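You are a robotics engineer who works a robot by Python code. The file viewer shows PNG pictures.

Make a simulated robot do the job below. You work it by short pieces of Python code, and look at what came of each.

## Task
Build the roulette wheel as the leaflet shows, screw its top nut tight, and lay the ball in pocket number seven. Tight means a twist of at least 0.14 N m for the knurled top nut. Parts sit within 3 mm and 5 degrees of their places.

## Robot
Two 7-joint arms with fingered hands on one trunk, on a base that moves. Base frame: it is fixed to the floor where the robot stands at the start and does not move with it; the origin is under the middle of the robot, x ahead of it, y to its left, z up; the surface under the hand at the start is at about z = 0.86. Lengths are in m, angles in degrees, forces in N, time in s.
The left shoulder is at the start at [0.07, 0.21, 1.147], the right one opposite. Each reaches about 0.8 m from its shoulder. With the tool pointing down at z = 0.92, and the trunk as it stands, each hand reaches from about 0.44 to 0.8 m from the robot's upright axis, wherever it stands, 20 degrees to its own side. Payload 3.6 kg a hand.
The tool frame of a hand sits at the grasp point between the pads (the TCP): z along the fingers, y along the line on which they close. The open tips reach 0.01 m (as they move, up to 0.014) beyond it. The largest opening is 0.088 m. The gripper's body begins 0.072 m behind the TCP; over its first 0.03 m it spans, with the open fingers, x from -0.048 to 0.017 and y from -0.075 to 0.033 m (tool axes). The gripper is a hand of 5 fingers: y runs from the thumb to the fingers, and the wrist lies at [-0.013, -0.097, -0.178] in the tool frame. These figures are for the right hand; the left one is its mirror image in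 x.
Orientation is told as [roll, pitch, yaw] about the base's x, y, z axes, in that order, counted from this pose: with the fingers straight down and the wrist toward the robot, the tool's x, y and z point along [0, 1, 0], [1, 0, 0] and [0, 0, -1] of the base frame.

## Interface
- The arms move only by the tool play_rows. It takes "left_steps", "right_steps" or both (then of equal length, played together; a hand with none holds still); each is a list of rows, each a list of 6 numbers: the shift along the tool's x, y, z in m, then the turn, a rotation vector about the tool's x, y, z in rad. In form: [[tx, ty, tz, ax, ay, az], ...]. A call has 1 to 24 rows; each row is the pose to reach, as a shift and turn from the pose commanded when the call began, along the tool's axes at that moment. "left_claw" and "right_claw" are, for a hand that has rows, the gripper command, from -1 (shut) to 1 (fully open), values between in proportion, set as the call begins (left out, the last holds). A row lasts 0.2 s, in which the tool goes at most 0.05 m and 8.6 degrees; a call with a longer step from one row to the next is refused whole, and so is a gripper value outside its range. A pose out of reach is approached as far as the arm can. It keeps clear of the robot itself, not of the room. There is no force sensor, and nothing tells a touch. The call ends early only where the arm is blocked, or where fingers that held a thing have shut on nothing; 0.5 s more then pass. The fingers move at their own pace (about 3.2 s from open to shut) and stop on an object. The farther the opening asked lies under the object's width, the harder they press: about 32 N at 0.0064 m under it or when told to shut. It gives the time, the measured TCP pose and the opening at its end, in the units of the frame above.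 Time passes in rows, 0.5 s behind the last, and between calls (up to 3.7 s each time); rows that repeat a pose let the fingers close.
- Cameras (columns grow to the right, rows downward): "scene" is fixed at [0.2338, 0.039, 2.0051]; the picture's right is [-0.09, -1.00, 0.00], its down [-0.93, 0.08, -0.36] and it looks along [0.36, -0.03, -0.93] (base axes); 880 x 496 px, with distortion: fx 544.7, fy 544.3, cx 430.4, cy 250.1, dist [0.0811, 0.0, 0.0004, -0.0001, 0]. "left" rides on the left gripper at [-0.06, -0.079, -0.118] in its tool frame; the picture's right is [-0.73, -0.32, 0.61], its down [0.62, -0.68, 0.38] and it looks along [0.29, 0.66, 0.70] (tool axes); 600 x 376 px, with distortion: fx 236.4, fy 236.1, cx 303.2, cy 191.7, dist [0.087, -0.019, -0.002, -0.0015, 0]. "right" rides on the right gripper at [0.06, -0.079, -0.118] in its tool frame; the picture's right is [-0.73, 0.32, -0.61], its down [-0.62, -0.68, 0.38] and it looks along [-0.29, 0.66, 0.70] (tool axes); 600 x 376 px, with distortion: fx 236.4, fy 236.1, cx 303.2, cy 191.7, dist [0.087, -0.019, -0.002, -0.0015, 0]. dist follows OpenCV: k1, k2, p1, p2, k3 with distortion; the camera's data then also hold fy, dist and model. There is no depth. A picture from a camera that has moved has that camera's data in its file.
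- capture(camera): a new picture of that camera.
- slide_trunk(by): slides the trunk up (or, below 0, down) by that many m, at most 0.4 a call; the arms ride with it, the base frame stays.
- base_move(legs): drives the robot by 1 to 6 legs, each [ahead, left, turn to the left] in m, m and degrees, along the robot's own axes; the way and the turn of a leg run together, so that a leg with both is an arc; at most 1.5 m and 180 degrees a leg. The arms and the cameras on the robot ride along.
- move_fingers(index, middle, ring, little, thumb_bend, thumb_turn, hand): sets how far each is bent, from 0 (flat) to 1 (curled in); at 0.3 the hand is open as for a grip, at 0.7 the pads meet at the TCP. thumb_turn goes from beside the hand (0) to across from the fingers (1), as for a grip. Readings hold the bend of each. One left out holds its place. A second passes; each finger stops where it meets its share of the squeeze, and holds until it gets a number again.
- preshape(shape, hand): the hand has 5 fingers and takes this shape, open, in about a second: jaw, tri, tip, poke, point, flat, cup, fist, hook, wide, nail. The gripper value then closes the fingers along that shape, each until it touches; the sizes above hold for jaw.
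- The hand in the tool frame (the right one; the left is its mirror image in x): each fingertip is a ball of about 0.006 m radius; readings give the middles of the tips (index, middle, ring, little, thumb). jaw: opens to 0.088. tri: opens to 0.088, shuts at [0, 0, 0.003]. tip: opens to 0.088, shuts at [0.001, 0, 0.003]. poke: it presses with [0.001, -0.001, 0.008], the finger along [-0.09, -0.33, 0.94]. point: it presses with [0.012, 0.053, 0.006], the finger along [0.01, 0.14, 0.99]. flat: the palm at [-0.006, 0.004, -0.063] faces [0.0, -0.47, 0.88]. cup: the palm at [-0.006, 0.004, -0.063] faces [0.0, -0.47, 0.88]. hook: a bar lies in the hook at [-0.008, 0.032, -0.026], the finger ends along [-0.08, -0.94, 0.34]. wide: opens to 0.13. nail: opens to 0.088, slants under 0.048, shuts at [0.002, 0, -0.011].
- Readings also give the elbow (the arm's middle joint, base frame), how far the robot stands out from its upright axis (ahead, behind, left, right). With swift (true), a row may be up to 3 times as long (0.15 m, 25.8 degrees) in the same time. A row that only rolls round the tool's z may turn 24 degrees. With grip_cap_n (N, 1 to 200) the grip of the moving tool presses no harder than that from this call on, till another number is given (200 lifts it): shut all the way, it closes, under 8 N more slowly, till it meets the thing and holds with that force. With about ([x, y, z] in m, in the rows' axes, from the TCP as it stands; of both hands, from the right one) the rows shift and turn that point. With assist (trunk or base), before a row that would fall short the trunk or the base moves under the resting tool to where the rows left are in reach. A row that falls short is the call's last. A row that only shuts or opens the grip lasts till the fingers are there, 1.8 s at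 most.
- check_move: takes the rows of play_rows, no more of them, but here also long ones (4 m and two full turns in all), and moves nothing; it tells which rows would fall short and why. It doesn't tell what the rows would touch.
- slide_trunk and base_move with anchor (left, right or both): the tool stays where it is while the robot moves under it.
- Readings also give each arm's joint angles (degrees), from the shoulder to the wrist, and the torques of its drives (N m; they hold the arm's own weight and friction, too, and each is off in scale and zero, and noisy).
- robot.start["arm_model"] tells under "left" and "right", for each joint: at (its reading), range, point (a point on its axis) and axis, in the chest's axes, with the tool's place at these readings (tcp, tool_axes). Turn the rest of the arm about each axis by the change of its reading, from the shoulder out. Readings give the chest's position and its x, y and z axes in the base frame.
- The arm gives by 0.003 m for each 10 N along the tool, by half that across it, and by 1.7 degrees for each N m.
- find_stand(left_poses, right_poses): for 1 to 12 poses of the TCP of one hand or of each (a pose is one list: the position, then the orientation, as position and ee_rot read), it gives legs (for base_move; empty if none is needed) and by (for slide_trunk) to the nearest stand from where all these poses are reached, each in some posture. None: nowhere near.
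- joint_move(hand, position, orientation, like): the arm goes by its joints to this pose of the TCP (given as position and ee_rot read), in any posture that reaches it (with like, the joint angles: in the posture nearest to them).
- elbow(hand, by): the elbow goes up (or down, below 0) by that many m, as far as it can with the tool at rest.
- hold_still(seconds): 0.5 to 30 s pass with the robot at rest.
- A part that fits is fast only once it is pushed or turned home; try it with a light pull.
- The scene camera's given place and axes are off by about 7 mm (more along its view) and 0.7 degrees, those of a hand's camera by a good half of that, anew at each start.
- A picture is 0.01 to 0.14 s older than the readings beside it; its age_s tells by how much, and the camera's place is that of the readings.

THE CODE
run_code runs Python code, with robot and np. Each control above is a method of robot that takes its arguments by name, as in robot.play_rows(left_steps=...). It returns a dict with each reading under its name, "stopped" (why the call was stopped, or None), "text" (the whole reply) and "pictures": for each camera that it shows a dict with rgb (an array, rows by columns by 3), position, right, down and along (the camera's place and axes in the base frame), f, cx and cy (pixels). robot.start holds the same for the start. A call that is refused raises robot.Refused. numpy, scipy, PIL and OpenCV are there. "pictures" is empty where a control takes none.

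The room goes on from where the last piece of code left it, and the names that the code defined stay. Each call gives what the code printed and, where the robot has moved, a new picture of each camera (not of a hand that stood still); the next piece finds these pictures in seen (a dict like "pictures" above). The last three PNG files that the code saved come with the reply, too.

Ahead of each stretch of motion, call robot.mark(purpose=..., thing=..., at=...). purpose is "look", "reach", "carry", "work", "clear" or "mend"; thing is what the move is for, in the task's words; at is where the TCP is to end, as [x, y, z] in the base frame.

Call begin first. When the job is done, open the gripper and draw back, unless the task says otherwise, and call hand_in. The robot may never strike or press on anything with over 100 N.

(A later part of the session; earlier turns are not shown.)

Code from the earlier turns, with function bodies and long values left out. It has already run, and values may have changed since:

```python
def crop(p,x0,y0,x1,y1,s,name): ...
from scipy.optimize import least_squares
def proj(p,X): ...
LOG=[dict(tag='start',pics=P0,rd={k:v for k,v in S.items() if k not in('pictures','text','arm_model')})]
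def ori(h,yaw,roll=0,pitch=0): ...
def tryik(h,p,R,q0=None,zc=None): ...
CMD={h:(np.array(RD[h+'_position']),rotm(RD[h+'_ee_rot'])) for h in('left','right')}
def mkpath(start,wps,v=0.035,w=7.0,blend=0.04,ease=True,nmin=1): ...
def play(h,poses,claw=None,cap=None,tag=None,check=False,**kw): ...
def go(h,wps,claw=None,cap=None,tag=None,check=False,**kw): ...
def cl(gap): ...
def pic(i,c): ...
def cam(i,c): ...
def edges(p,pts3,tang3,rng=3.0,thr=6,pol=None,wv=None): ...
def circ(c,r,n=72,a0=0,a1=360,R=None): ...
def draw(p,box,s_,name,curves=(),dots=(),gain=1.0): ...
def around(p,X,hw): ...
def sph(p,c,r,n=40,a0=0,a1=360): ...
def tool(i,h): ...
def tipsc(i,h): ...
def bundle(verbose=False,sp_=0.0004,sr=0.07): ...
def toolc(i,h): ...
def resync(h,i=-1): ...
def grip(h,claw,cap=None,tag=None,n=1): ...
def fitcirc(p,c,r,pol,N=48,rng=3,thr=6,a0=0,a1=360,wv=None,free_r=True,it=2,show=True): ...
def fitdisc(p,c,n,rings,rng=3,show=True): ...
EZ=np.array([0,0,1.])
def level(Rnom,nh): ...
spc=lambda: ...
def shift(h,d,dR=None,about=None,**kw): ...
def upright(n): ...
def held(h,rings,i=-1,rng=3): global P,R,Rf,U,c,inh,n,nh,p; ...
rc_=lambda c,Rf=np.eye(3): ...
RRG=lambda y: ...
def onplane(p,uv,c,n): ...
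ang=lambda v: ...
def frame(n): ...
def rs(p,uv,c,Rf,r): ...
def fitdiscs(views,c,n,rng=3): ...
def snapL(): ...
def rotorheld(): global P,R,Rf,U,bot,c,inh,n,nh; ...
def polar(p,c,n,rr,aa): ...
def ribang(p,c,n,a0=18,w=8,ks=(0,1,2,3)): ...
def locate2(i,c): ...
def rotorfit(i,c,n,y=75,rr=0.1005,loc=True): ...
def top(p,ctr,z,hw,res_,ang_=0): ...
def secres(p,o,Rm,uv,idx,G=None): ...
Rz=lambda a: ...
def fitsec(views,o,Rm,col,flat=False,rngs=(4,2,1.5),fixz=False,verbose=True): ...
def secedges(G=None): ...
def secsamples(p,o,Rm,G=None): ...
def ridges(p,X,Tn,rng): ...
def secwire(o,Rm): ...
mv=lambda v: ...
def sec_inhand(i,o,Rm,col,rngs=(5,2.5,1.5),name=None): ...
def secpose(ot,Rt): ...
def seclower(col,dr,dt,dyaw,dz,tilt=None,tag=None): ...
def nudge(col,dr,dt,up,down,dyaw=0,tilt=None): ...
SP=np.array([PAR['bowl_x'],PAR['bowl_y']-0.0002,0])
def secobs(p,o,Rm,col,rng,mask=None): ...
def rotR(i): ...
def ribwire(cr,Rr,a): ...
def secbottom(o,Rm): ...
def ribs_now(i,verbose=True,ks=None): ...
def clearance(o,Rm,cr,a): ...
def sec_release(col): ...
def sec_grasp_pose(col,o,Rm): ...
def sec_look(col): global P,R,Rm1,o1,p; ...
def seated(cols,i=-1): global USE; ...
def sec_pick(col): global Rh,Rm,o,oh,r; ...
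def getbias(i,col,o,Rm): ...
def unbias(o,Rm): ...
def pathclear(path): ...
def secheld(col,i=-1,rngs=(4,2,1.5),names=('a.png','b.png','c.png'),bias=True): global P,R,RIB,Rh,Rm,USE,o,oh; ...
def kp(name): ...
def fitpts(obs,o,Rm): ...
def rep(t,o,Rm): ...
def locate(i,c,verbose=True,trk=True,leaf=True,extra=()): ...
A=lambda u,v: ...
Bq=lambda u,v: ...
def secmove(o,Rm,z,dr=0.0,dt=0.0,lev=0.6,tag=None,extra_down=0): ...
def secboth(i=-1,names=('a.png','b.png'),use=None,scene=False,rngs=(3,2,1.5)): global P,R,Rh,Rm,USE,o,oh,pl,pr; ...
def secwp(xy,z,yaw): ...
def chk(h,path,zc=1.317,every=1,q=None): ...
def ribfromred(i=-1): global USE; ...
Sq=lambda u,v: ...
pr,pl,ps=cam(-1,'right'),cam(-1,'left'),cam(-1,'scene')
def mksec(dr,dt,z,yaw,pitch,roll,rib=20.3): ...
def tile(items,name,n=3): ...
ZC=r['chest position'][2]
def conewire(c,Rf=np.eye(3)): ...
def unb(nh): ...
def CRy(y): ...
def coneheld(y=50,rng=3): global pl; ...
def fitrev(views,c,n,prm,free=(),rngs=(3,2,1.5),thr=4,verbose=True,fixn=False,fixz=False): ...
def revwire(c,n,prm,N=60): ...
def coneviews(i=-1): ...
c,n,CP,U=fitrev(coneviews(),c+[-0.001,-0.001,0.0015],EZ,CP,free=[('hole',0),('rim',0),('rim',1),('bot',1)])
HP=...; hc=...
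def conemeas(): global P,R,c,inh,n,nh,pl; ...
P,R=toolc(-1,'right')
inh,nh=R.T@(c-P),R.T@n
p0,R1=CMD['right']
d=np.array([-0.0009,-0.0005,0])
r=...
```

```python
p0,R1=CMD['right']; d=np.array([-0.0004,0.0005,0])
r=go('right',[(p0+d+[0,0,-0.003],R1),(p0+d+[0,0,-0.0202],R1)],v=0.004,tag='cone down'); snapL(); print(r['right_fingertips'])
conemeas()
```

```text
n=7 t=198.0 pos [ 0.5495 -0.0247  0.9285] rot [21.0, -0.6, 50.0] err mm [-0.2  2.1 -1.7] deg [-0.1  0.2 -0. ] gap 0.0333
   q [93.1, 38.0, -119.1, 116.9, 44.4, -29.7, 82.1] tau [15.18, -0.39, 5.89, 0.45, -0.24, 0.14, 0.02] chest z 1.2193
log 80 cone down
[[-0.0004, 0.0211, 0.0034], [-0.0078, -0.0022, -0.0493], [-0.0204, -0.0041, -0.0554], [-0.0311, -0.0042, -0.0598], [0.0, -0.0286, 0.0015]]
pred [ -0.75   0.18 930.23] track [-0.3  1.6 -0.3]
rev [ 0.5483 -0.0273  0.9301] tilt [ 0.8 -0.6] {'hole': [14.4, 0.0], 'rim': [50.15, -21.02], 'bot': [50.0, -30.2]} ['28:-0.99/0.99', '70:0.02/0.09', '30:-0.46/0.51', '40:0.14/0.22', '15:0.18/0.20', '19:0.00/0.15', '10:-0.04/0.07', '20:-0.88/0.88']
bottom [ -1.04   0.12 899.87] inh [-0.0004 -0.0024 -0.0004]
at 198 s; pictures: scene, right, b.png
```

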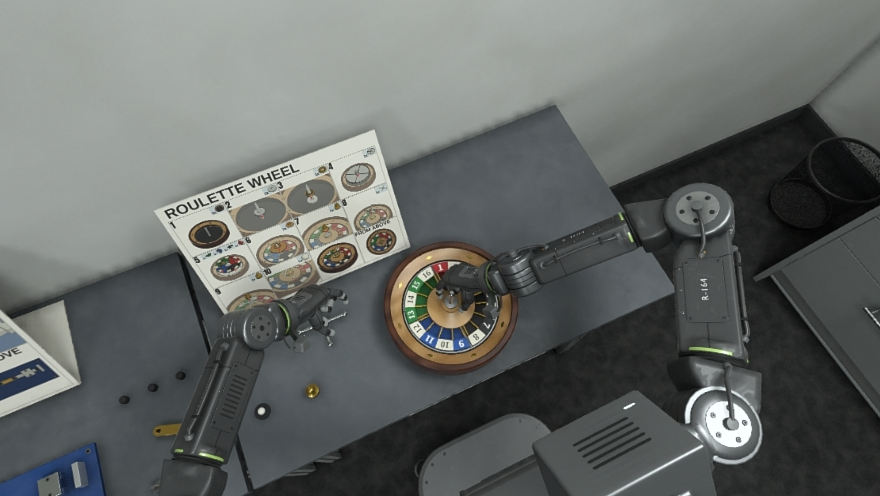

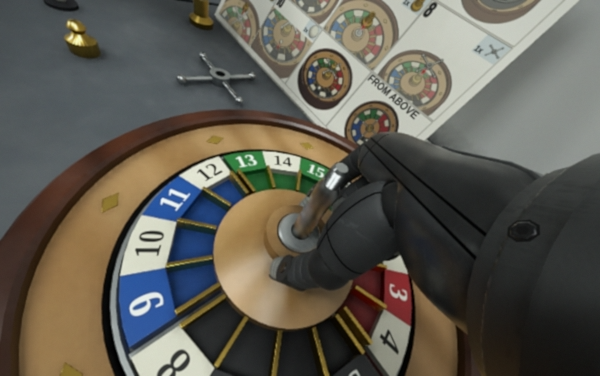

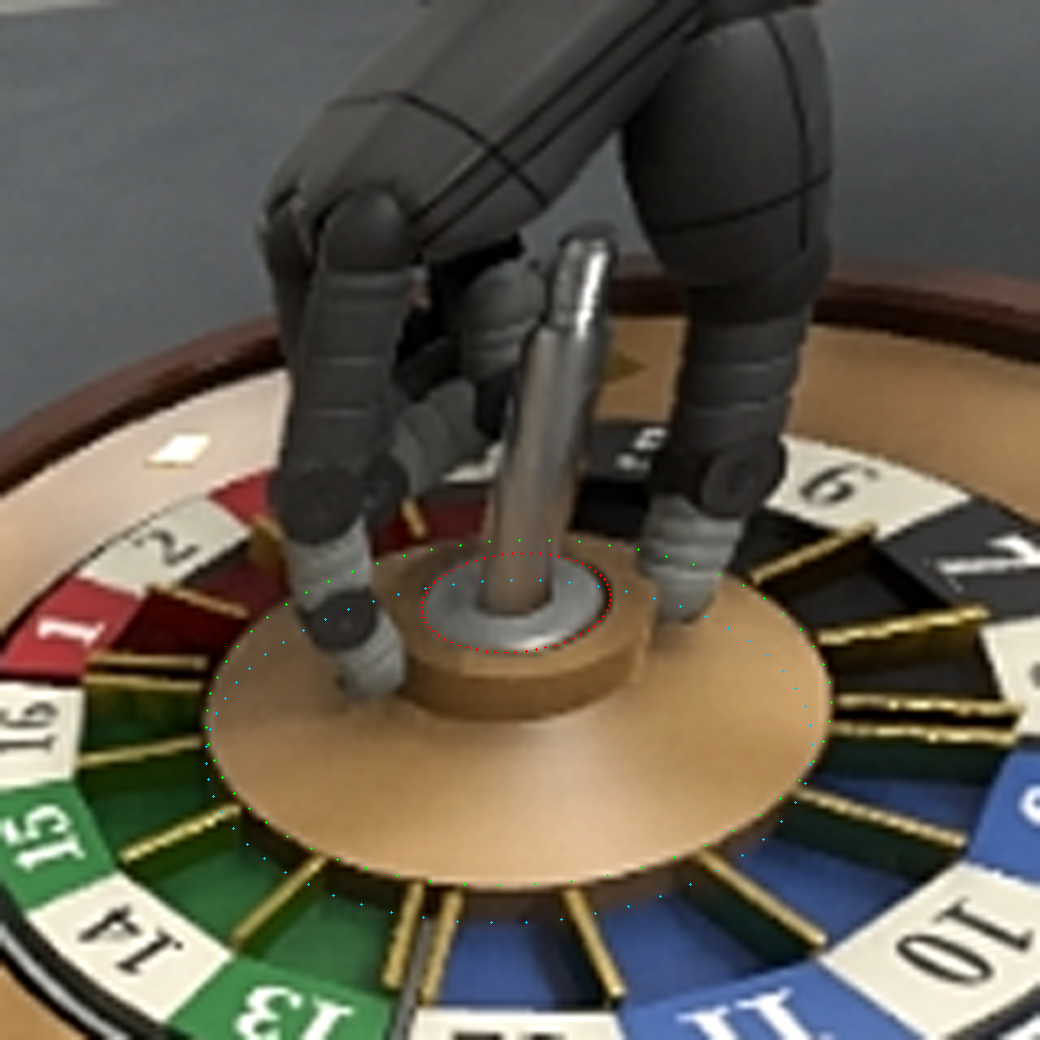

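```python
def bestviews(X,n=8,dmax=0.6):
    out=[]
    for i in range(len(LOG)):
        for c in ('left','right'):
            if c in LOG[i]['pics']:
                p=cam(i,c); d=(np.array(X)-p['position']); L=np.linalg.norm(d)
                if d@p['along']>0.55*L:
                    u=proj(p,X)
                    if 12<u[0]<588 and 12<u[1]<364:
                        sc=np.linalg.norm(proj(p,X+0.001*np.cross(d/L,EZ)/np.linalg.norm(np.cross(d/L,EZ)))-u)
                        out.append((round(float(sc),2),i,c,np.round(u).astype(int).tolist(),round(float(np.degrees(np.arcsin(-d[2]/L))))))
    return sorted(out,reverse=True)[:n]
TU=np.array([0.543,0.408,0.88]); CX=np.array([0.548,0.249,0.866]); NU=np.array([0.407,0.271,0.872]); BA=np.array([0.378,0.370,0.872])
for k,X in (('turret',TU),('cross',CX),('nut',NU),('ball',BA)): print(k,bestviews(X,22))
its=[]
for X in (TU,CX,NU,BA):
    for i,c in ((76,'right'),(77,'right'),(80,'right')):
        p=cam(i,c); hw=45 if X is CX else 25; its.append(draw(p,around(p,X,hw),400/2/hw,None,[[X]],gain=1.3))
tile(its,'a.png')
```

```text
turret [(1.1, 7, 'left', [89, 148], 20), (1.1, 6, 'left', [89, 148], 20), (1.05, 9, 'left', [91, 149], 20), (1.04, 5, 'left', [102, 162], 22), (1.02, 8, 'left', [109, 164], 23), (1.01, 11, 'left', [102, 145], 17), (1.01, 10, 'left', [102, 144], 17), (0.98, 12, 'left', [115, 171], 22), (0.81, 4, 'left', [198, 154], 30), (0.77, 0, 'left', [298, 353], 51), (0.71, 70, 'right', [476, 269], 18), (0.71, 69, 'right', [479, 269], 18), (0.7, 68, 'right', [471, 271], 19), (0.69, 79, 'right', [200, 23], 22), (0.68, 78, 'right', [200, 29], 23), (0.67, 1, 'left', [294, 324], 51), (0.66, 77, 'right', [202, 35], 24), (0.66, 67, 'right', [458, 261], 19), (0.66, 63, 'right', [300, 26], 16), (0.66, 62, 'right', [300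, 26], 16), (0.66, 60, 'right', [305, 25], 18), (0.65, 61, 'right', [299, 28], 17)]
cross [(1.76, 21, 'left', [68, 261], 29), (1.63, 20, 'left', [85, 266], 31), (1.62, 22, 'left', [92, 272], 33), (1.14, 79, 'left', [279, 320], 68), (1.14, 78, 'left', [279, 320], 68), (1.14, 77, 'left', [279, 320], 68), (1.14, 73, 'left', [278, 319], 68), (1.14, 28, 'left', [278, 320], 68), (1.14, 27, 'left', [279, 320], 68), (1.13, 80, 'left', [279, 320], 68), (1.13, 76, 'left', [279, 320], 68), (1.13, 72, 'left', [279, 320], 68), (1.13, 37, 'left', [279, 320], 68), (1.13, 36, 'left', [280, 319], 68), (1.13, 35, 'left', [280, 320], 68), (1.13, 34, 'left', [280, 320], 68), (1.13, 33, 'left', [279, 320], 68), (1.13, 32, 'left', [279, 320], 68), (0.88, 71, 'left', [303, 336], 74), (0.88, 69, 'left', [303, 336], 74), (0.88, 68, 'left', [303, 336], 74), (0.88, 67, 'left', [303, 336], 74)]
nut [(1.23, 80, 'right', [82, 40], 27), (1.19, 7, 'left', [252, 158], 37), (1.19, 6, 'left', [251, 159], 37), (1.15, 79, 'right', [88, 58], 30), (1.13, 78, 'right', [89, 65], 31), (1.13, 9, 'left', [245, 159], 36), (1.12, 11, 'left', [247, 154], 32), (1.11, 10, 'left', [247, 153], 32), (1.11, 5, 'left', [257, 174], 40), (1.09, 8, 'left', [262, 177], 42), (1.08, 77, 'right', [95, 72], 32), (1.07, 12, 'left', [258, 186], 40), (0.97, 4, 'left', [346, 162], 45), (0.91, 76, 'right', [109, 116], 39), (0.72, 37, 'right', [233, 54], 25), (0.72, 36, 'right', [233, 54], 25), (0.7, 35, 'right', [224, 70], 28), (0.65, 34, 'right', [218, 91], 34), (0.62, 69, 'right', [408, 170], 22), (0.62, 33, 'right', [217, 102], 36), (0.61, 70, 'right', [406, 171], 22), (0.61, 68, 'right', [402, 174], 23)]
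ball [(1.75, 7, 'left', [138, 249], 37), (1.75, 6, 'left', [138, 249], 37), (1.62, 11, 'left', [137, 232], 32), (1.62, 9, 'left', [137, 243], 36), (1.61, 5, 'left', [153, 261], 40), (1.6, 10, 'left', [137, 231], 32), (1.57, 12, 'left', [155, 268], 39), (1.57, 8, 'left', [161, 263], 42), (1.12, 4, 'left', [276, 232], 54), (1.06, 78, 'right', [65, 18], 25), (1.02, 77, 'right', [71, 26], 26), (0.87, 76, 'right', [87, 72], 32), (0.63, 37, 'right', [235, 25], 20), (0.63, 36, 'right', [234, 26], 20), (0.61, 35, 'right', [225, 39], 23), (0.59, 34, 'right', [219, 58], 28), (0.56, 33, 'right', [218, 70], 30), (0.54, 69, 'right', [435, 176], 18), (0.54, 32, 'right', [219, 83], 31), (0.53, 70, 'right', [433, 176], 18), (0.53, 68, 'right', [430, 179], 19), (0.52, 38, 'right', [234, 81], 29)]
at 198 s; pictures: a.png
```

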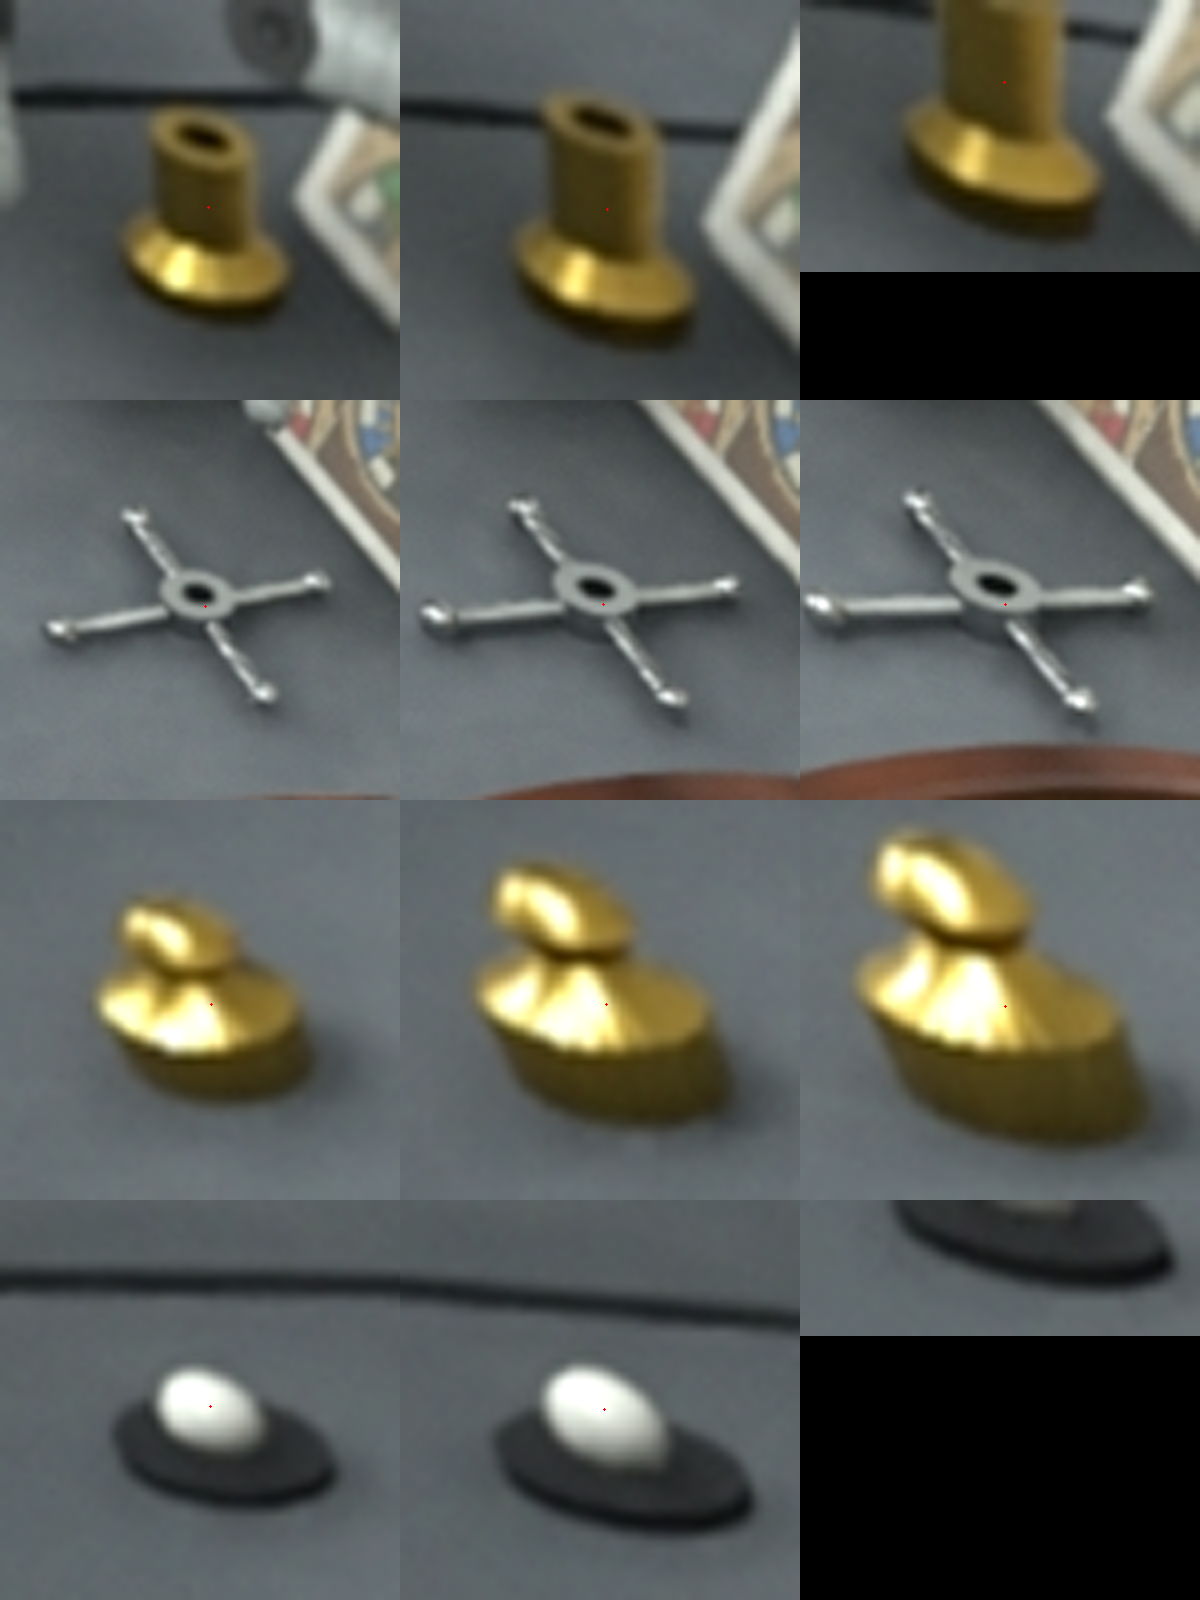

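```python
def az(p,c): d=p['position']-c; return np.degrees(np.arctan2(d[1],d[0]))
def V(p,c,specs): a=az(p,c); return (p,[(k,a+a0,a+a1,N)+tuple(x) for k,a0,a1,N,*x in specs])
TP={'hole':[0.0066,0],'top':[0.012,0],'fl':[0.020,-0.031],'bot':[0.020,-0.037]}
c0=np.array([0.543,0.408,0.897])
vs=[V(cam(i,c),c0,[('hole',0,360,16),('top',90,270,12),('fl',-110,110,20),('bot',-70,70,12)]) for i,c in ((76,'right'),(77,'right'),(6,'left'),(12,'left'),(4,'left'),(61,'right'))]
tc,_,TP,U=fitrev(vs,c0,EZ,TP,free=[('hole',0),('top',0),('fl',0),('fl',1),('bot',1)],fixn=True,rngs=(2,1.5,1.5))
its=[draw(p,around(p,TU,35),400/70,None,revwire(tc,EZ,TP,30),gain=1.4) for p,_ in vs]
NP={'top':[0.014,0],'bot':[0.014,-0.012]}
c0=np.array([0.407,0.271,0.872])
vs=[V(cam(i,c),c0,[('top',-120,120,24),('bot',-70,70,12)]) for i,c in ((76,'right'),(80,'right'),(6,'left'),(12,'left'),(4,'left'),(10,'left'))]
nc,_,NP,U=fitrev(vs,c0,EZ,NP,free=[('top',0),('bot',1)],fixn=True,rngs=(2,1.5,1.5))
its+=[draw(p,around(p,NU,30),400/60,None,revwire(nc,EZ,NP,30)+[sph(p,nc+[0,0,0.0145],0.007,24)[0]],gain=1.4) for p,_ in vs]
tile(its,'a.png')
XP={'hole':[0.0045,0],'top':[0.011,0]}
c0=np.array([0.548,0.249,0.870])
vs=[V(cam(i,c),c0,[('hole',0,360,16),('top',0,360,24)]) for i,c in ((76,'right'),(80,'right'),(21,'left'),(72,'left'),(71,'left'),(61,'right'))]
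xc,_,XP,U=fitrev(vs,c0,EZ,XP,free=[('top',0),('hole',0)],fixn=True,rngs=(3,2,1.5))
its=[draw(p,around(p,CX,30),450/60,None,revwire(xc,EZ,XP,30)+[circ(np.r_[xc[:2],0.860],XP['top'][0],30)[0]],gain=1.4) for p,_ in vs]
tile(its,'b.png')
```

```text
rev [0.5426 0.4097 0.8955] tilt [-0.  0.] {'hole': [5.68, 0.0], 'top': [10.9, 0.0], 'fl': [17.55, -28.72], 'bot': [20.0, -34.52]} ['16:-0.18/0.18', '8:0.39/0.39', '18:0.15/0.18', '7:-0.14/0.14', '16:-0.06/0.10', '7:-0.14/0.21', '20:0.05/0.13', '12:-0.20/0.23', '16:0.26/0.26', '7:-0.04/0.12', '12:0.16/0.57', '2:0.76/0.76', '5:0.25/0.28', '7:0.62/0.82', '2:0.89/0.89', '10:-0.54/0.69', '2:0.46/0.46', '15:0.12/0.27', '10:-0.43/0.43', '20:-0.10/0.11', '12:0.13/0.25']
rev [0.4059 0.2705 0.8732] tilt [-0.  0.] {'top': [12.93, 0.0], 'bot': [14.0, -11.84]} ['22:0.03/0.11', '12:-0.29/0.29', '24:-0.09/0.15', '12:0.16/0.51', '11:0.02/0.20', '5:-0.06/0.32', '8:-0.10/0.70', '5:0.23/0.80', '24:0.06/0.17', '12:-0.00/0.20', '17:-0.52/0.64', '5:0.09/0.82']
rev [0.5498 0.2505 0.8693] tilt [0. 0.] {'hole': [3.08, 0.0], 'top': [9.61, 0.0]} ['11:0.14/0.54', '19:-0.12/0.51', '11:0.51/0.67', '19:-0.14/0.41', '5:0.02/0.24', '10:0.02/0.78', '7:-0.13/0.37', '16:0.14/0.24', '9:-0.15/0.62', '15:-0.04/0.37', '13:0.21/0.47', '22:-0.32/0.76']
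at 198 s; pictures: a.png, b.png
```

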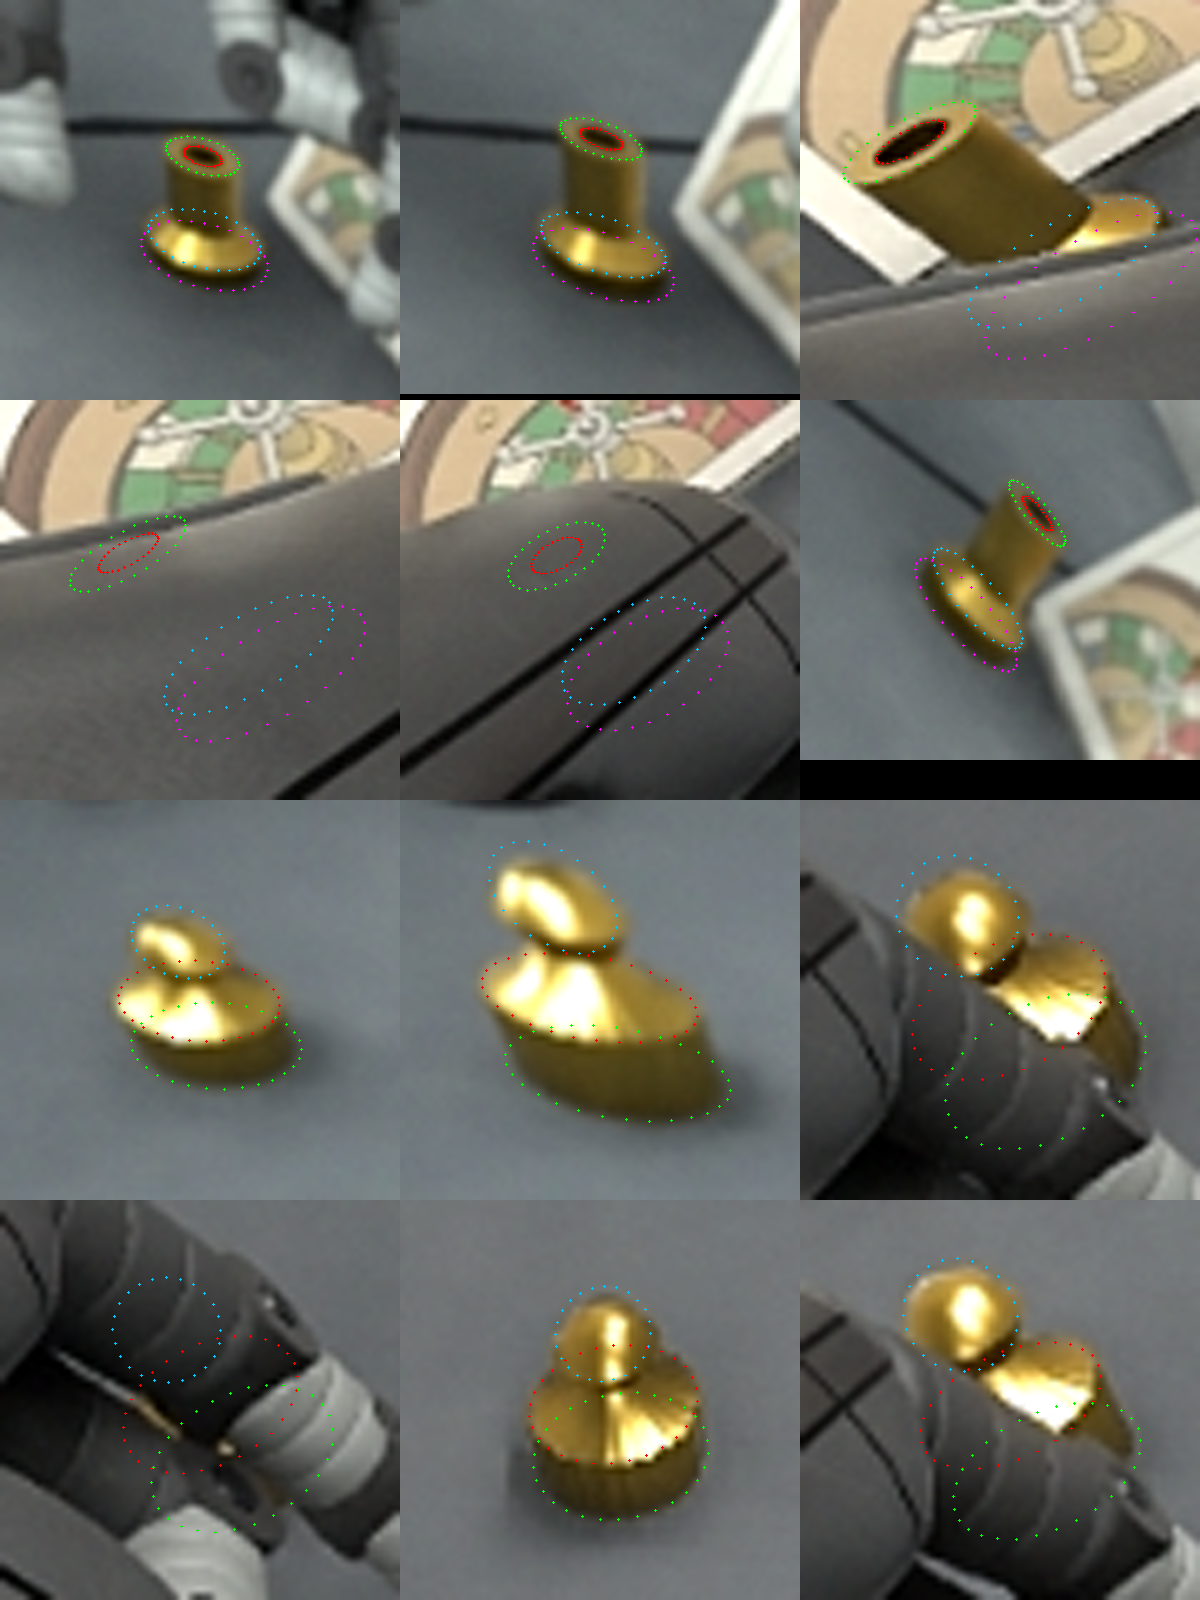

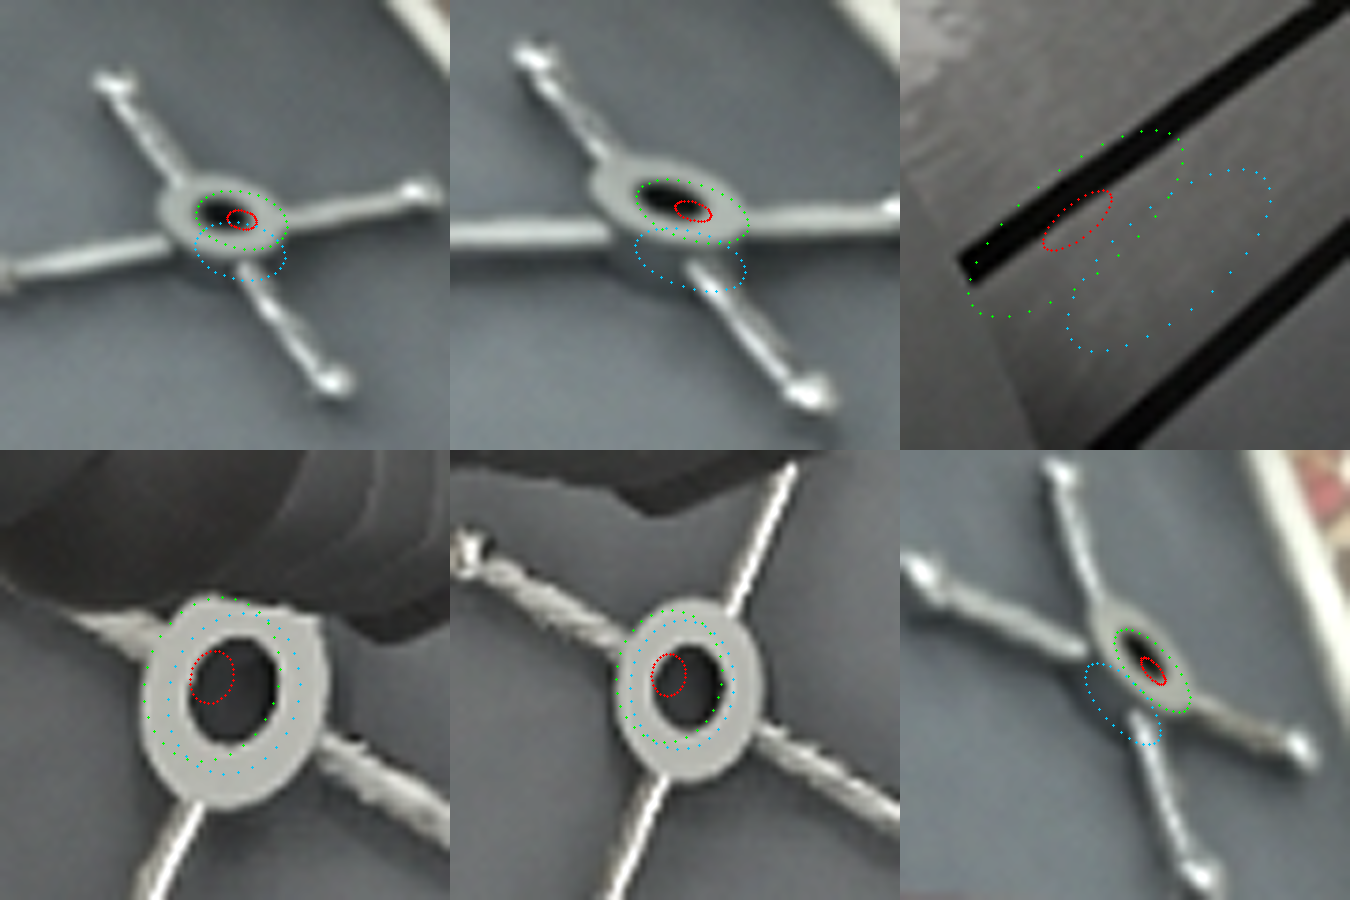

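```python
XP={'hole':[0.0064,0],'top':[0.013,0]}
c0=np.array([0.547,0.2495,0.872])
vs=[V(cam(i,c),c0,[('hole',0,360,16),('top',0,360,24)]) for i,c in ((76,'right'),(80,'right'),(72,'left'),(71,'left'),(61,'right'))]
xc,_,XP,U=fitrev(vs,c0,EZ,XP,free=[('top',0),('hole',0)],fixn=True,rngs=(2,2,1.5))
def crosswire(c,n,yaw,L=0.050,dz=-0.005):
    Rf=frame(n); W=revwire(c,n,XP,30); arms=[]
    for k in range(4):
        e=Rf@Rz(yaw+90*k)[:,0]; arms.append(c+n*dz+np.outer(np.linspace(0.014,L,10),e))
    return W+[np.concatenate(arms)]
its=[draw(p,around(p,CX,55),550/110,None,crosswire(xc,EZ,17.5)+[circ(np.r_[xc[:2],0.860],XP['top'][0],30)[0]],gain=1.4) for p,_ in vs]
tile(its,'b.png')
qL=np.array(LOG[-1]['rd']['left_joint angles']); print(qL)
for roll in (0,15,22):
  for yaw in (-20,0,20,40,60,80,100):
    print('turret roll',roll,'yaw',yaw,tryik('left',np.r_[tc[:2],0.888],ori('left',yaw,roll),qL,ZC))
for roll in (0,22):
  for yaw in (-160,-120,-80,-40,0,20,40):
    print('spindle roll',roll,'yaw',yaw,tryik('left',SP+[0,0,0.96],ori('left',yaw,roll),qL,ZC),tryik('left',SP+[0,0,1.03],ori('left',yaw,roll),qL,ZC))
```

```text
rev [0.5454 0.2491 0.8716] tilt [0. 0.] {'hole': [6.06, 0.0], 'top': [13.14, 0.0]} ['16:-0.36/0.36', '24:0.11/0.16', '16:-0.31/0.31', '21:0.08/0.12', '16:0.21/0.21', '19:-0.09/0.09', '16:0.17/0.17', '21:-0.04/0.11', '16:-0.31/0.31', '19:0.06/0.11']
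[ 83.4  64.7 -92.9  98.7 120.2 -50.4 -16.3]
turret roll 0 yaw -20 ([70, 60, -88, 63, 118, -45, -52], 0.0)
turret roll 0 yaw 0 ([75, 64, -97, 75, 97, -32, -13], 0.0)
turret roll 0 yaw 20 ([79, 64, -103, 83, 66, -33, 35], 0.0)
turret roll 0 yaw 40 ([79, 62, -103, 86, 49, -46, 67], 0.0)
turret roll 0 yaw 60 ([80, 58, -104, 86, 46, -60, 89], 0.0)
turret roll 0 yaw 80 ([82, 52, -106, 81, 49, -72, 105], 0.0)
turret roll 0 yaw 100 ([86, 44, -113, 72, 60, -80, 119], 0.0)
turret roll 15 yaw -20 ([68, 49, -82, 38, 129, -65, -61], 0.0)
turret roll 15 yaw 0 ([68, 60, -87, 60, 123, -43, -34], 0.0)
turret roll 15 yaw 20 ([75, 65, -99, 75, 101, -28, 8], 0.0)
turret roll 15 yaw 40 ([78, 67, -103, 84, 61, -30, 63], 0.0)
turret roll 15 yaw 60 ([76, 65, -100, 89, 43, -46, 96], 0.0)
turret roll 15 yaw 80 ([75, 60, -99, 89, 39, -63, 116], 0.0)
turret roll 15 yaw 100 ([77, 54, -100, 85, 43, -77, 132], 0.0)
turret roll 22 yaw -20 ([69, 35, -66, 7, 119, -81, -70], 0.0039)
turret roll 22 yaw 0 ([65, 57, -82, 51, 130, -51, -39], 0.0)
turret roll 22 yaw 20 ([70, 65, -93, 70, 117, -30, -6], 0.0)
turret roll 22 yaw 40 ([77, 68, -104, 82, 71, -23, 58], 0.0)
turret roll 22 yaw 60 ([73, 67, -99, 90, 40, -39, 100], 0.0)
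turret roll 22 yaw 80 ([71, 63, -96, 92, 34, -58, 122], 0.0)
turret roll 22 yaw 100 ([72, 57, -95, 89, 35, -74, 137], 0.0)
spindle roll 0 yaw -160 ([108, -7, -141, 67, 164, -81, -141], 0.0016) ([117, -2, -137, 76, 164, -81, -137], 0.0189)
spindle roll 0 yaw -120 ([83, 19, -95, 81, 122, -76, -84], 0.0) ([92, 20, -95, 83, 129, -79, -82], 0.0)
spindle roll 0 yaw -80 ([82, 31, -94, 100, 104, -52, -39], 0.0) ([89, 31, -90, 102, 109, -58, -35], 0.0)
spindle roll 0 yaw -40 ([88, 33, -104, 115, 63, -45, 33], 0.0) ([97, 34, -100, 117, 75, -49, 31], 0.0)
spindle roll 0 yaw 0 ([91, 25, -107, 120, 44, -70, 89], 0.0) ([104, 25, -106, 123, 57, -69, 88], 0.0)
spindle roll 0 yaw 20 ([103, 14, -118, 118, 53, -75, 116], 0.0) ([114, 15, -115, 120, 65, -74, 112], 0.0)
spindle roll 0 yaw 40 ([112, 2, -125, 113, 68, -75, 136], 0.0) ([123, 4, -122, 115, 79, -74, 130], 0.0)
spindle roll 22 yaw -160 ([112, -17, -147, 70, 162, -81, -127], 0.0439) ([122, -14, -144, 78, 164, -81, -126], 0.0607)
spindle roll 22 yaw -120 ([102, -3, -136, 62, 164, -81, -96], 0.0104) ([110, 2, -131, 70, 164, -81, -91], 0.024)
spindle roll 22 yaw -80 ([80, 22, -92, 79, 124, -69, -45], 0.0) ([87, 23, -91, 82, 128, -73, -40], 0.0)
spindle roll 22 yaw -40 ([82, 36, -98, 103, 99, -40, 7], 0.0) ([89, 37, -94, 106, 104, -46, 10], 0.0)
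spindle roll 22 yaw 0 ([86, 37, -105, 121, 42, -48, 92], 0.0) ([97, 38, -103, 124, 56, -50, 89], 0.0)
spindle roll 22 yaw 20 ([82, 33, -102, 125, 33, -69, 114], 0.0) ([96, 33, -102, 128, 46, -69, 115], 0.0)
spindle roll 22 yaw 40 ([97, 20, -116, 124, 39, -79, 146], 0.0) ([112, 20, -116, 128, 53, -74, 146], 0.0)
at 198 s; pictures: b.png
```

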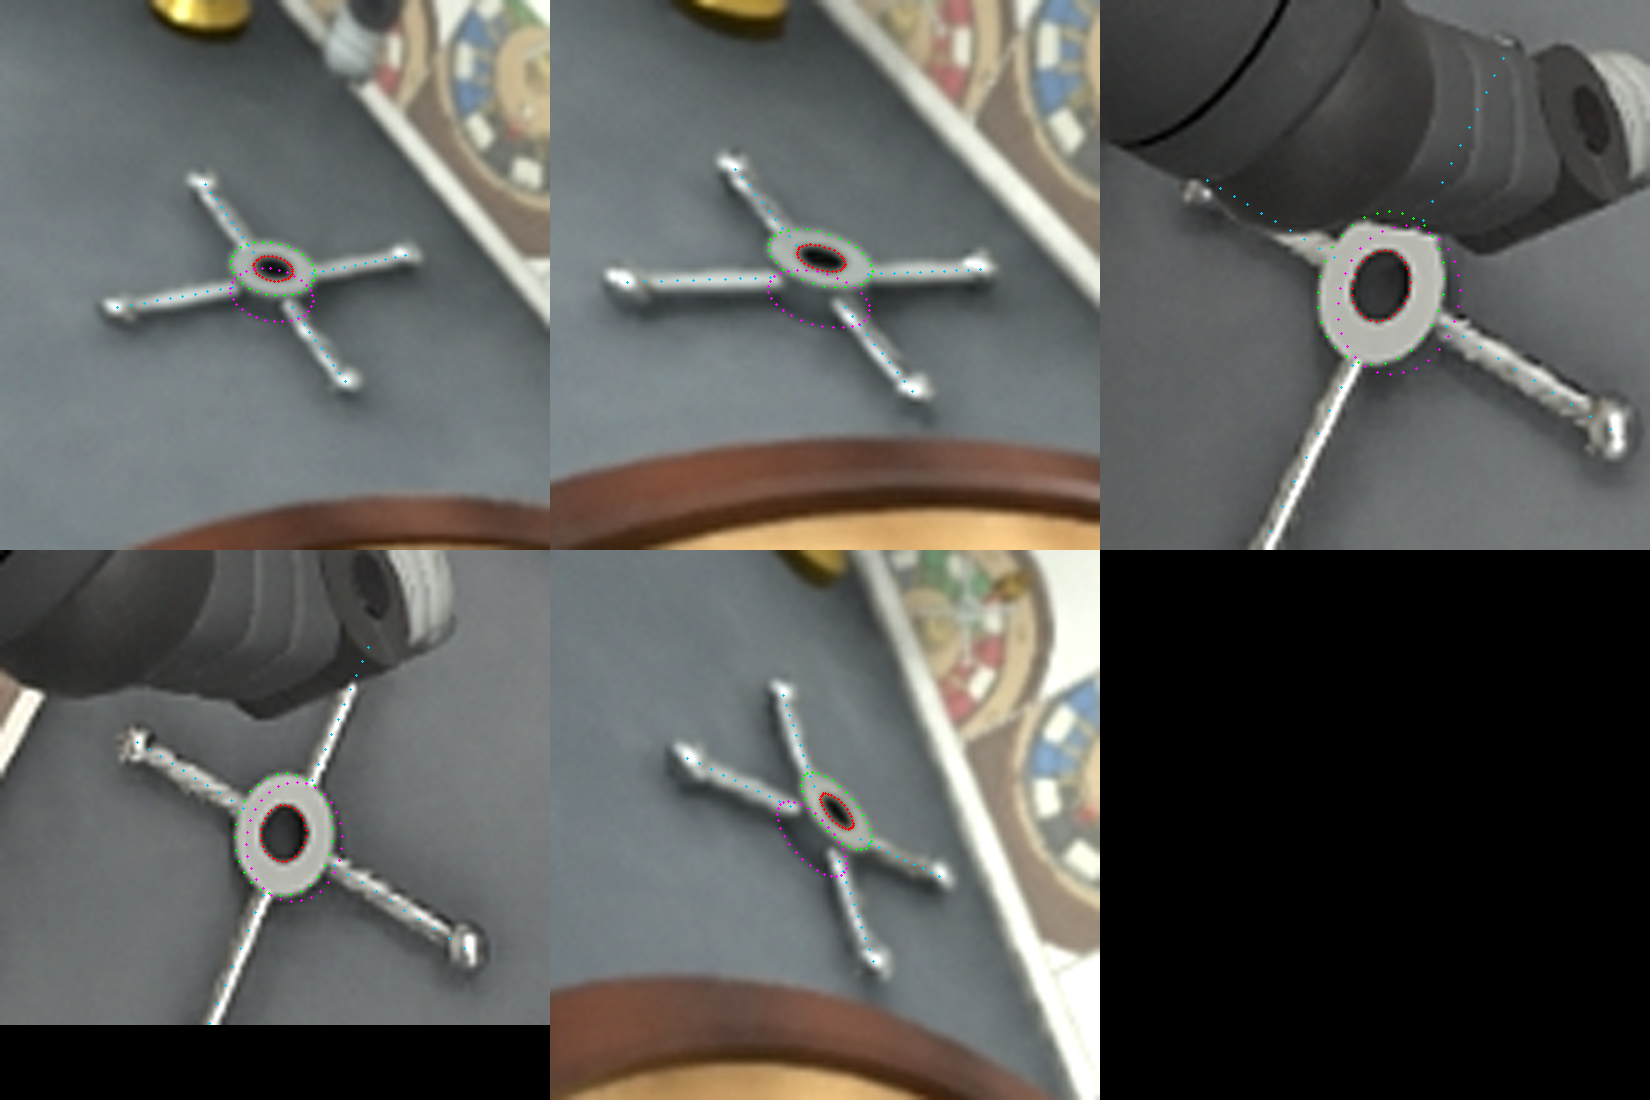

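```python
PK=np.array([0.612,-0.192,0.962]); Rpk=ori('right',55,21)
robot.mark(purpose='clear',thing='wooden cone',at=PK.tolist())
p0,R1=CMD['right']
r=play('right',[(p0+[0,0,0.0005],R1)]*3,claw=cl(0.056)); print(r['right_fingertips'])
assert r['right_finger_gap']>0.048
r=go('right',[(p0+[0.012,-0.011,0.028],R1),(p0+[0.05,-0.06,0.04],R1),(PK,Rpk)],v=0.03,blend=0.02,tag='right parked')
Rt0=ori('left',20,22); tipL=np.array([-0.0004,-0.0015,0.003])
GT=np.r_[tc[:2],0.8955-0.010]-Rt0@tipL
robot.mark(purpose='reach',thing='brass turret of the roulette wheel',at=GT.tolist())
path=mkpath(CMD['left'],[(GT+[-0.008,-0.02,0.075],ori('left',15,22)),(GT+[0,0,0.03],Rt0)],v=0.03,blend=0.03)
r=play('left',path,claw=cl(0.038),tag='over turret'); print(r['left_fingertips'])
def snapR(): LOG[-1]['pics']['right']=robot.capture(camera='right')['pictures']['right']
snapR()
locate(-1,'left'); p=cam(-1,'left')
draw(p,around(p,tc-[0,0,0.012],70),7,'a.png',revwire(tc,EZ,TP),gain=1.4)
```

```text
n=3 t=199.5 pos [ 0.5503 -0.0254  0.9283] rot [21.0, -0.6, 50.0] err mm [ 0.6  1.4 -2.4] deg [-0.1  0.2 -0. ] gap 0.0579
   q [93.1, 37.9, -119.1, 116.8, 44.3, -29.7, 82.1] tau [16.39, -0.24, 6.46, 0.91, -0.25, 0.29, 0.05] chest z 1.2192
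[[-0.0003, 0.0344, 0.0039], [-0.0064, -0.0024, -0.0396], [-0.021, -0.0064, -0.0469], [-0.0295, -0.0071, -0.0536], [0.0001, -0.0353, 0.0025]]
n=9 t=201.9 pos [ 0.612  -0.1918  0.9592] rot [20.8, -0.1, 54.9] err mm [ 0.   0.2 -2.8] deg [-0.  -0.2 -0.1] gap 0.0578
   q [98.9, 68.2, -119.3, 115.3, 101.9, -29.8, 6.2] tau [13.18, -0.81, 6.96, 0.93, 0.29, 0.34, 0.03] chest z 1.2198
log 81 right parked
n=10 t=204.4 pos [0.5448 0.4113 0.9167] rot [-22.0, 0.3, 20.3] err mm [ 1.3 -0.3 -1.4] deg [-0.1  0.3  0.3] gap 0.0373
   q [75.9, 67.1, -96.2, 73.1, 114.9, -32.1, -1.8] tau [9.16, 2.12, 5.78, -0.28, 0.24, 0.58, -0.07] chest z 1.2178
log 82 over turret
[[0.0001, 0.0248, 0.0032], [0.0074, -0.0031, -0.0387], [0.0209, -0.0059, -0.047], [0.0302, -0.0065, -0.0511], [-0.0002, -0.0247, 0.003]]
locate left 0 19 [ 0.79 -0.3  -0.93] [ 0.057  0.147 -0.069] res 0.12
at 204 s; pictures: scene, right, left, a.png
```

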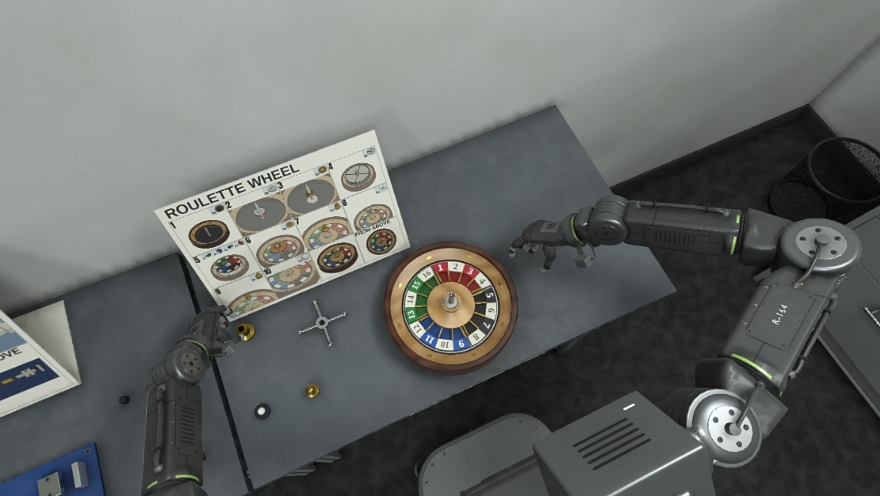

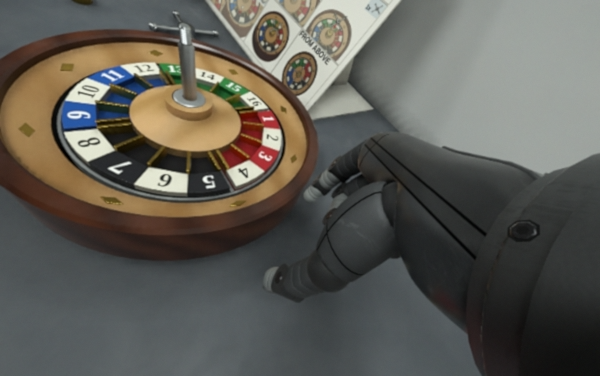

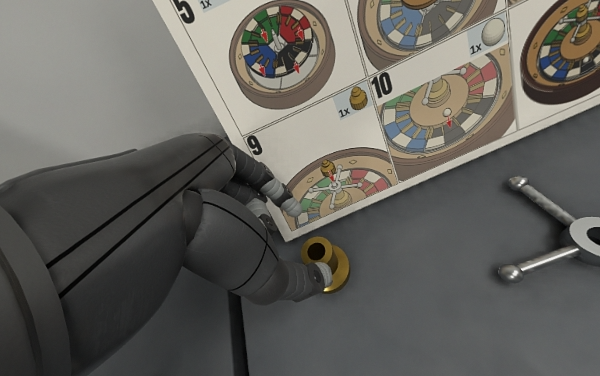

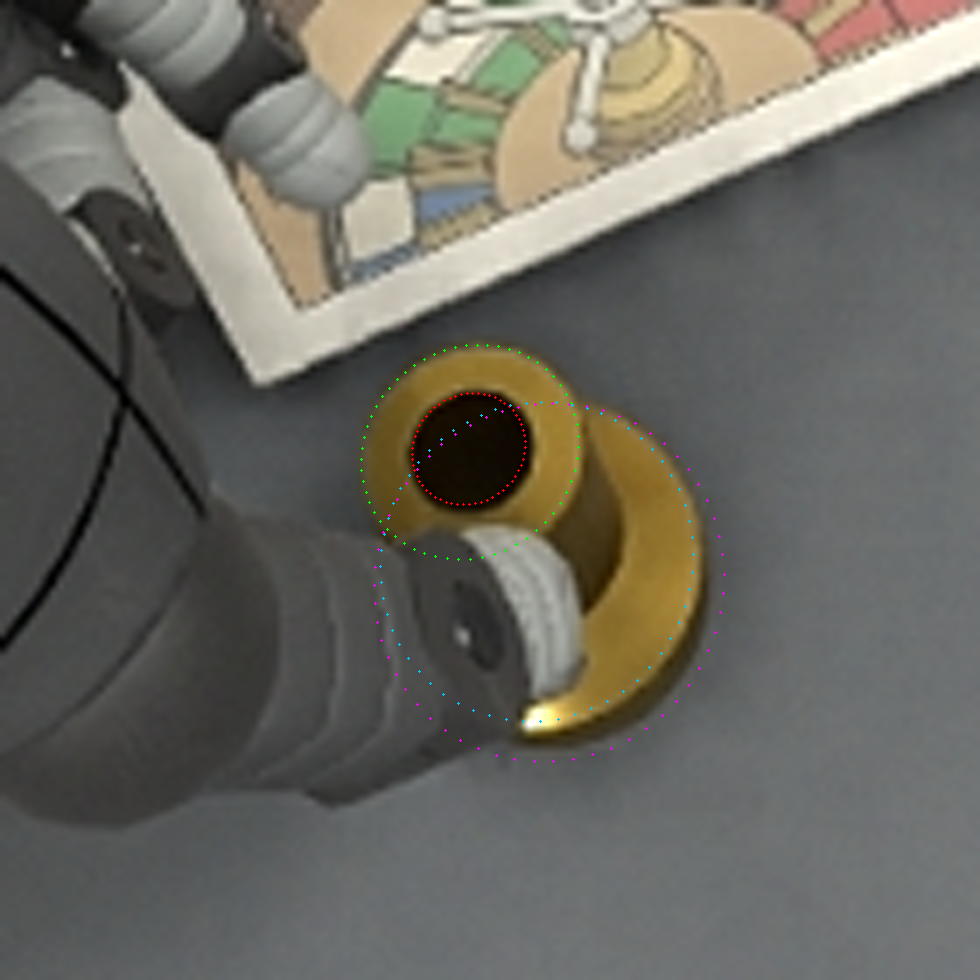

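```python
crop(pic(-1,'left'),235,0,600,250,4,'b.png')
TP['bot'][0]=0.018
vs=[V(cam(i,c),tc,[('hole',0,360,16),('top',90,270,12),('fl',-110,110,20),('bot',-70,70,12)]) for i,c in ((76,'right'),(77,'right'),(61,'right'))]+[V(cam(6,'left'),tc,[('hole',0,360,16)]),V(p,tc,[('hole',0,360,32),('top',100,300,30),('fl',30,150,24),('bot',20,80,12)])]
tc,_,TP,U=fitrev(vs,tc,EZ,TP,free=[('hole',0),('top',0),('fl',0),('fl',1),('bot',1)],fixn=True,rngs=(2,1.5,1.5))
def tview(p): return V(p,tc_,[('hole',0,360,32),('top',100,300,30),('fl',30,150,24),('bot',20,80,12)])
tc_=tc
c,n,_,U=fitrev([tview(p)],tc,EZ,TP)
draw(p,around(p,tc-[0,0,0.012],50),8,'a.png',revwire(tc,EZ,TP),U,gain=1.4)
P,R=toolc(-1,'left'); print(P,CMD['left'][0])
```

```text
rev [0.5423 0.4094 0.8956] tilt [-0.  0.] {'hole': [6.21, 0.0], 'top': [10.99, 0.0], 'fl': [17.99, -28.43], 'bot': [18.0, -35.54]} ['16:-0.38/0.38', '8:0.33/0.33', '19:0.05/0.12', '8:-0.05/0.07', '16:-0.21/0.21', '10:-0.37/0.48', '20:-0.03/0.14', '12:-0.01/0.18', '15:-0.03/0.29', '9:-0.36/0.36', '18:-0.08/0.10', '12:0.01/0.07', '16:-0.08/0.10', '31:0.07/0.08', '27:-0.01/0.05', '22:0.05/0.09', '9:0.07/0.22']
rev [0.5421 0.4092 0.8961] tilt [-0.2 -0.1] {'hole': [6.21, 0.0], 'top': [10.99, 0.0], 'fl': [17.99, -28.43], 'bot': [18.0, -35.54]} ['31:0.03/0.05', '28:-0.05/0.11', '22:0.02/0.06', '8:-0.49/0.50']
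[0.5433 0.4127 0.9168] [0.5435 0.4116 0.9181]
at 204 s; pictures: b.png, a.png
```

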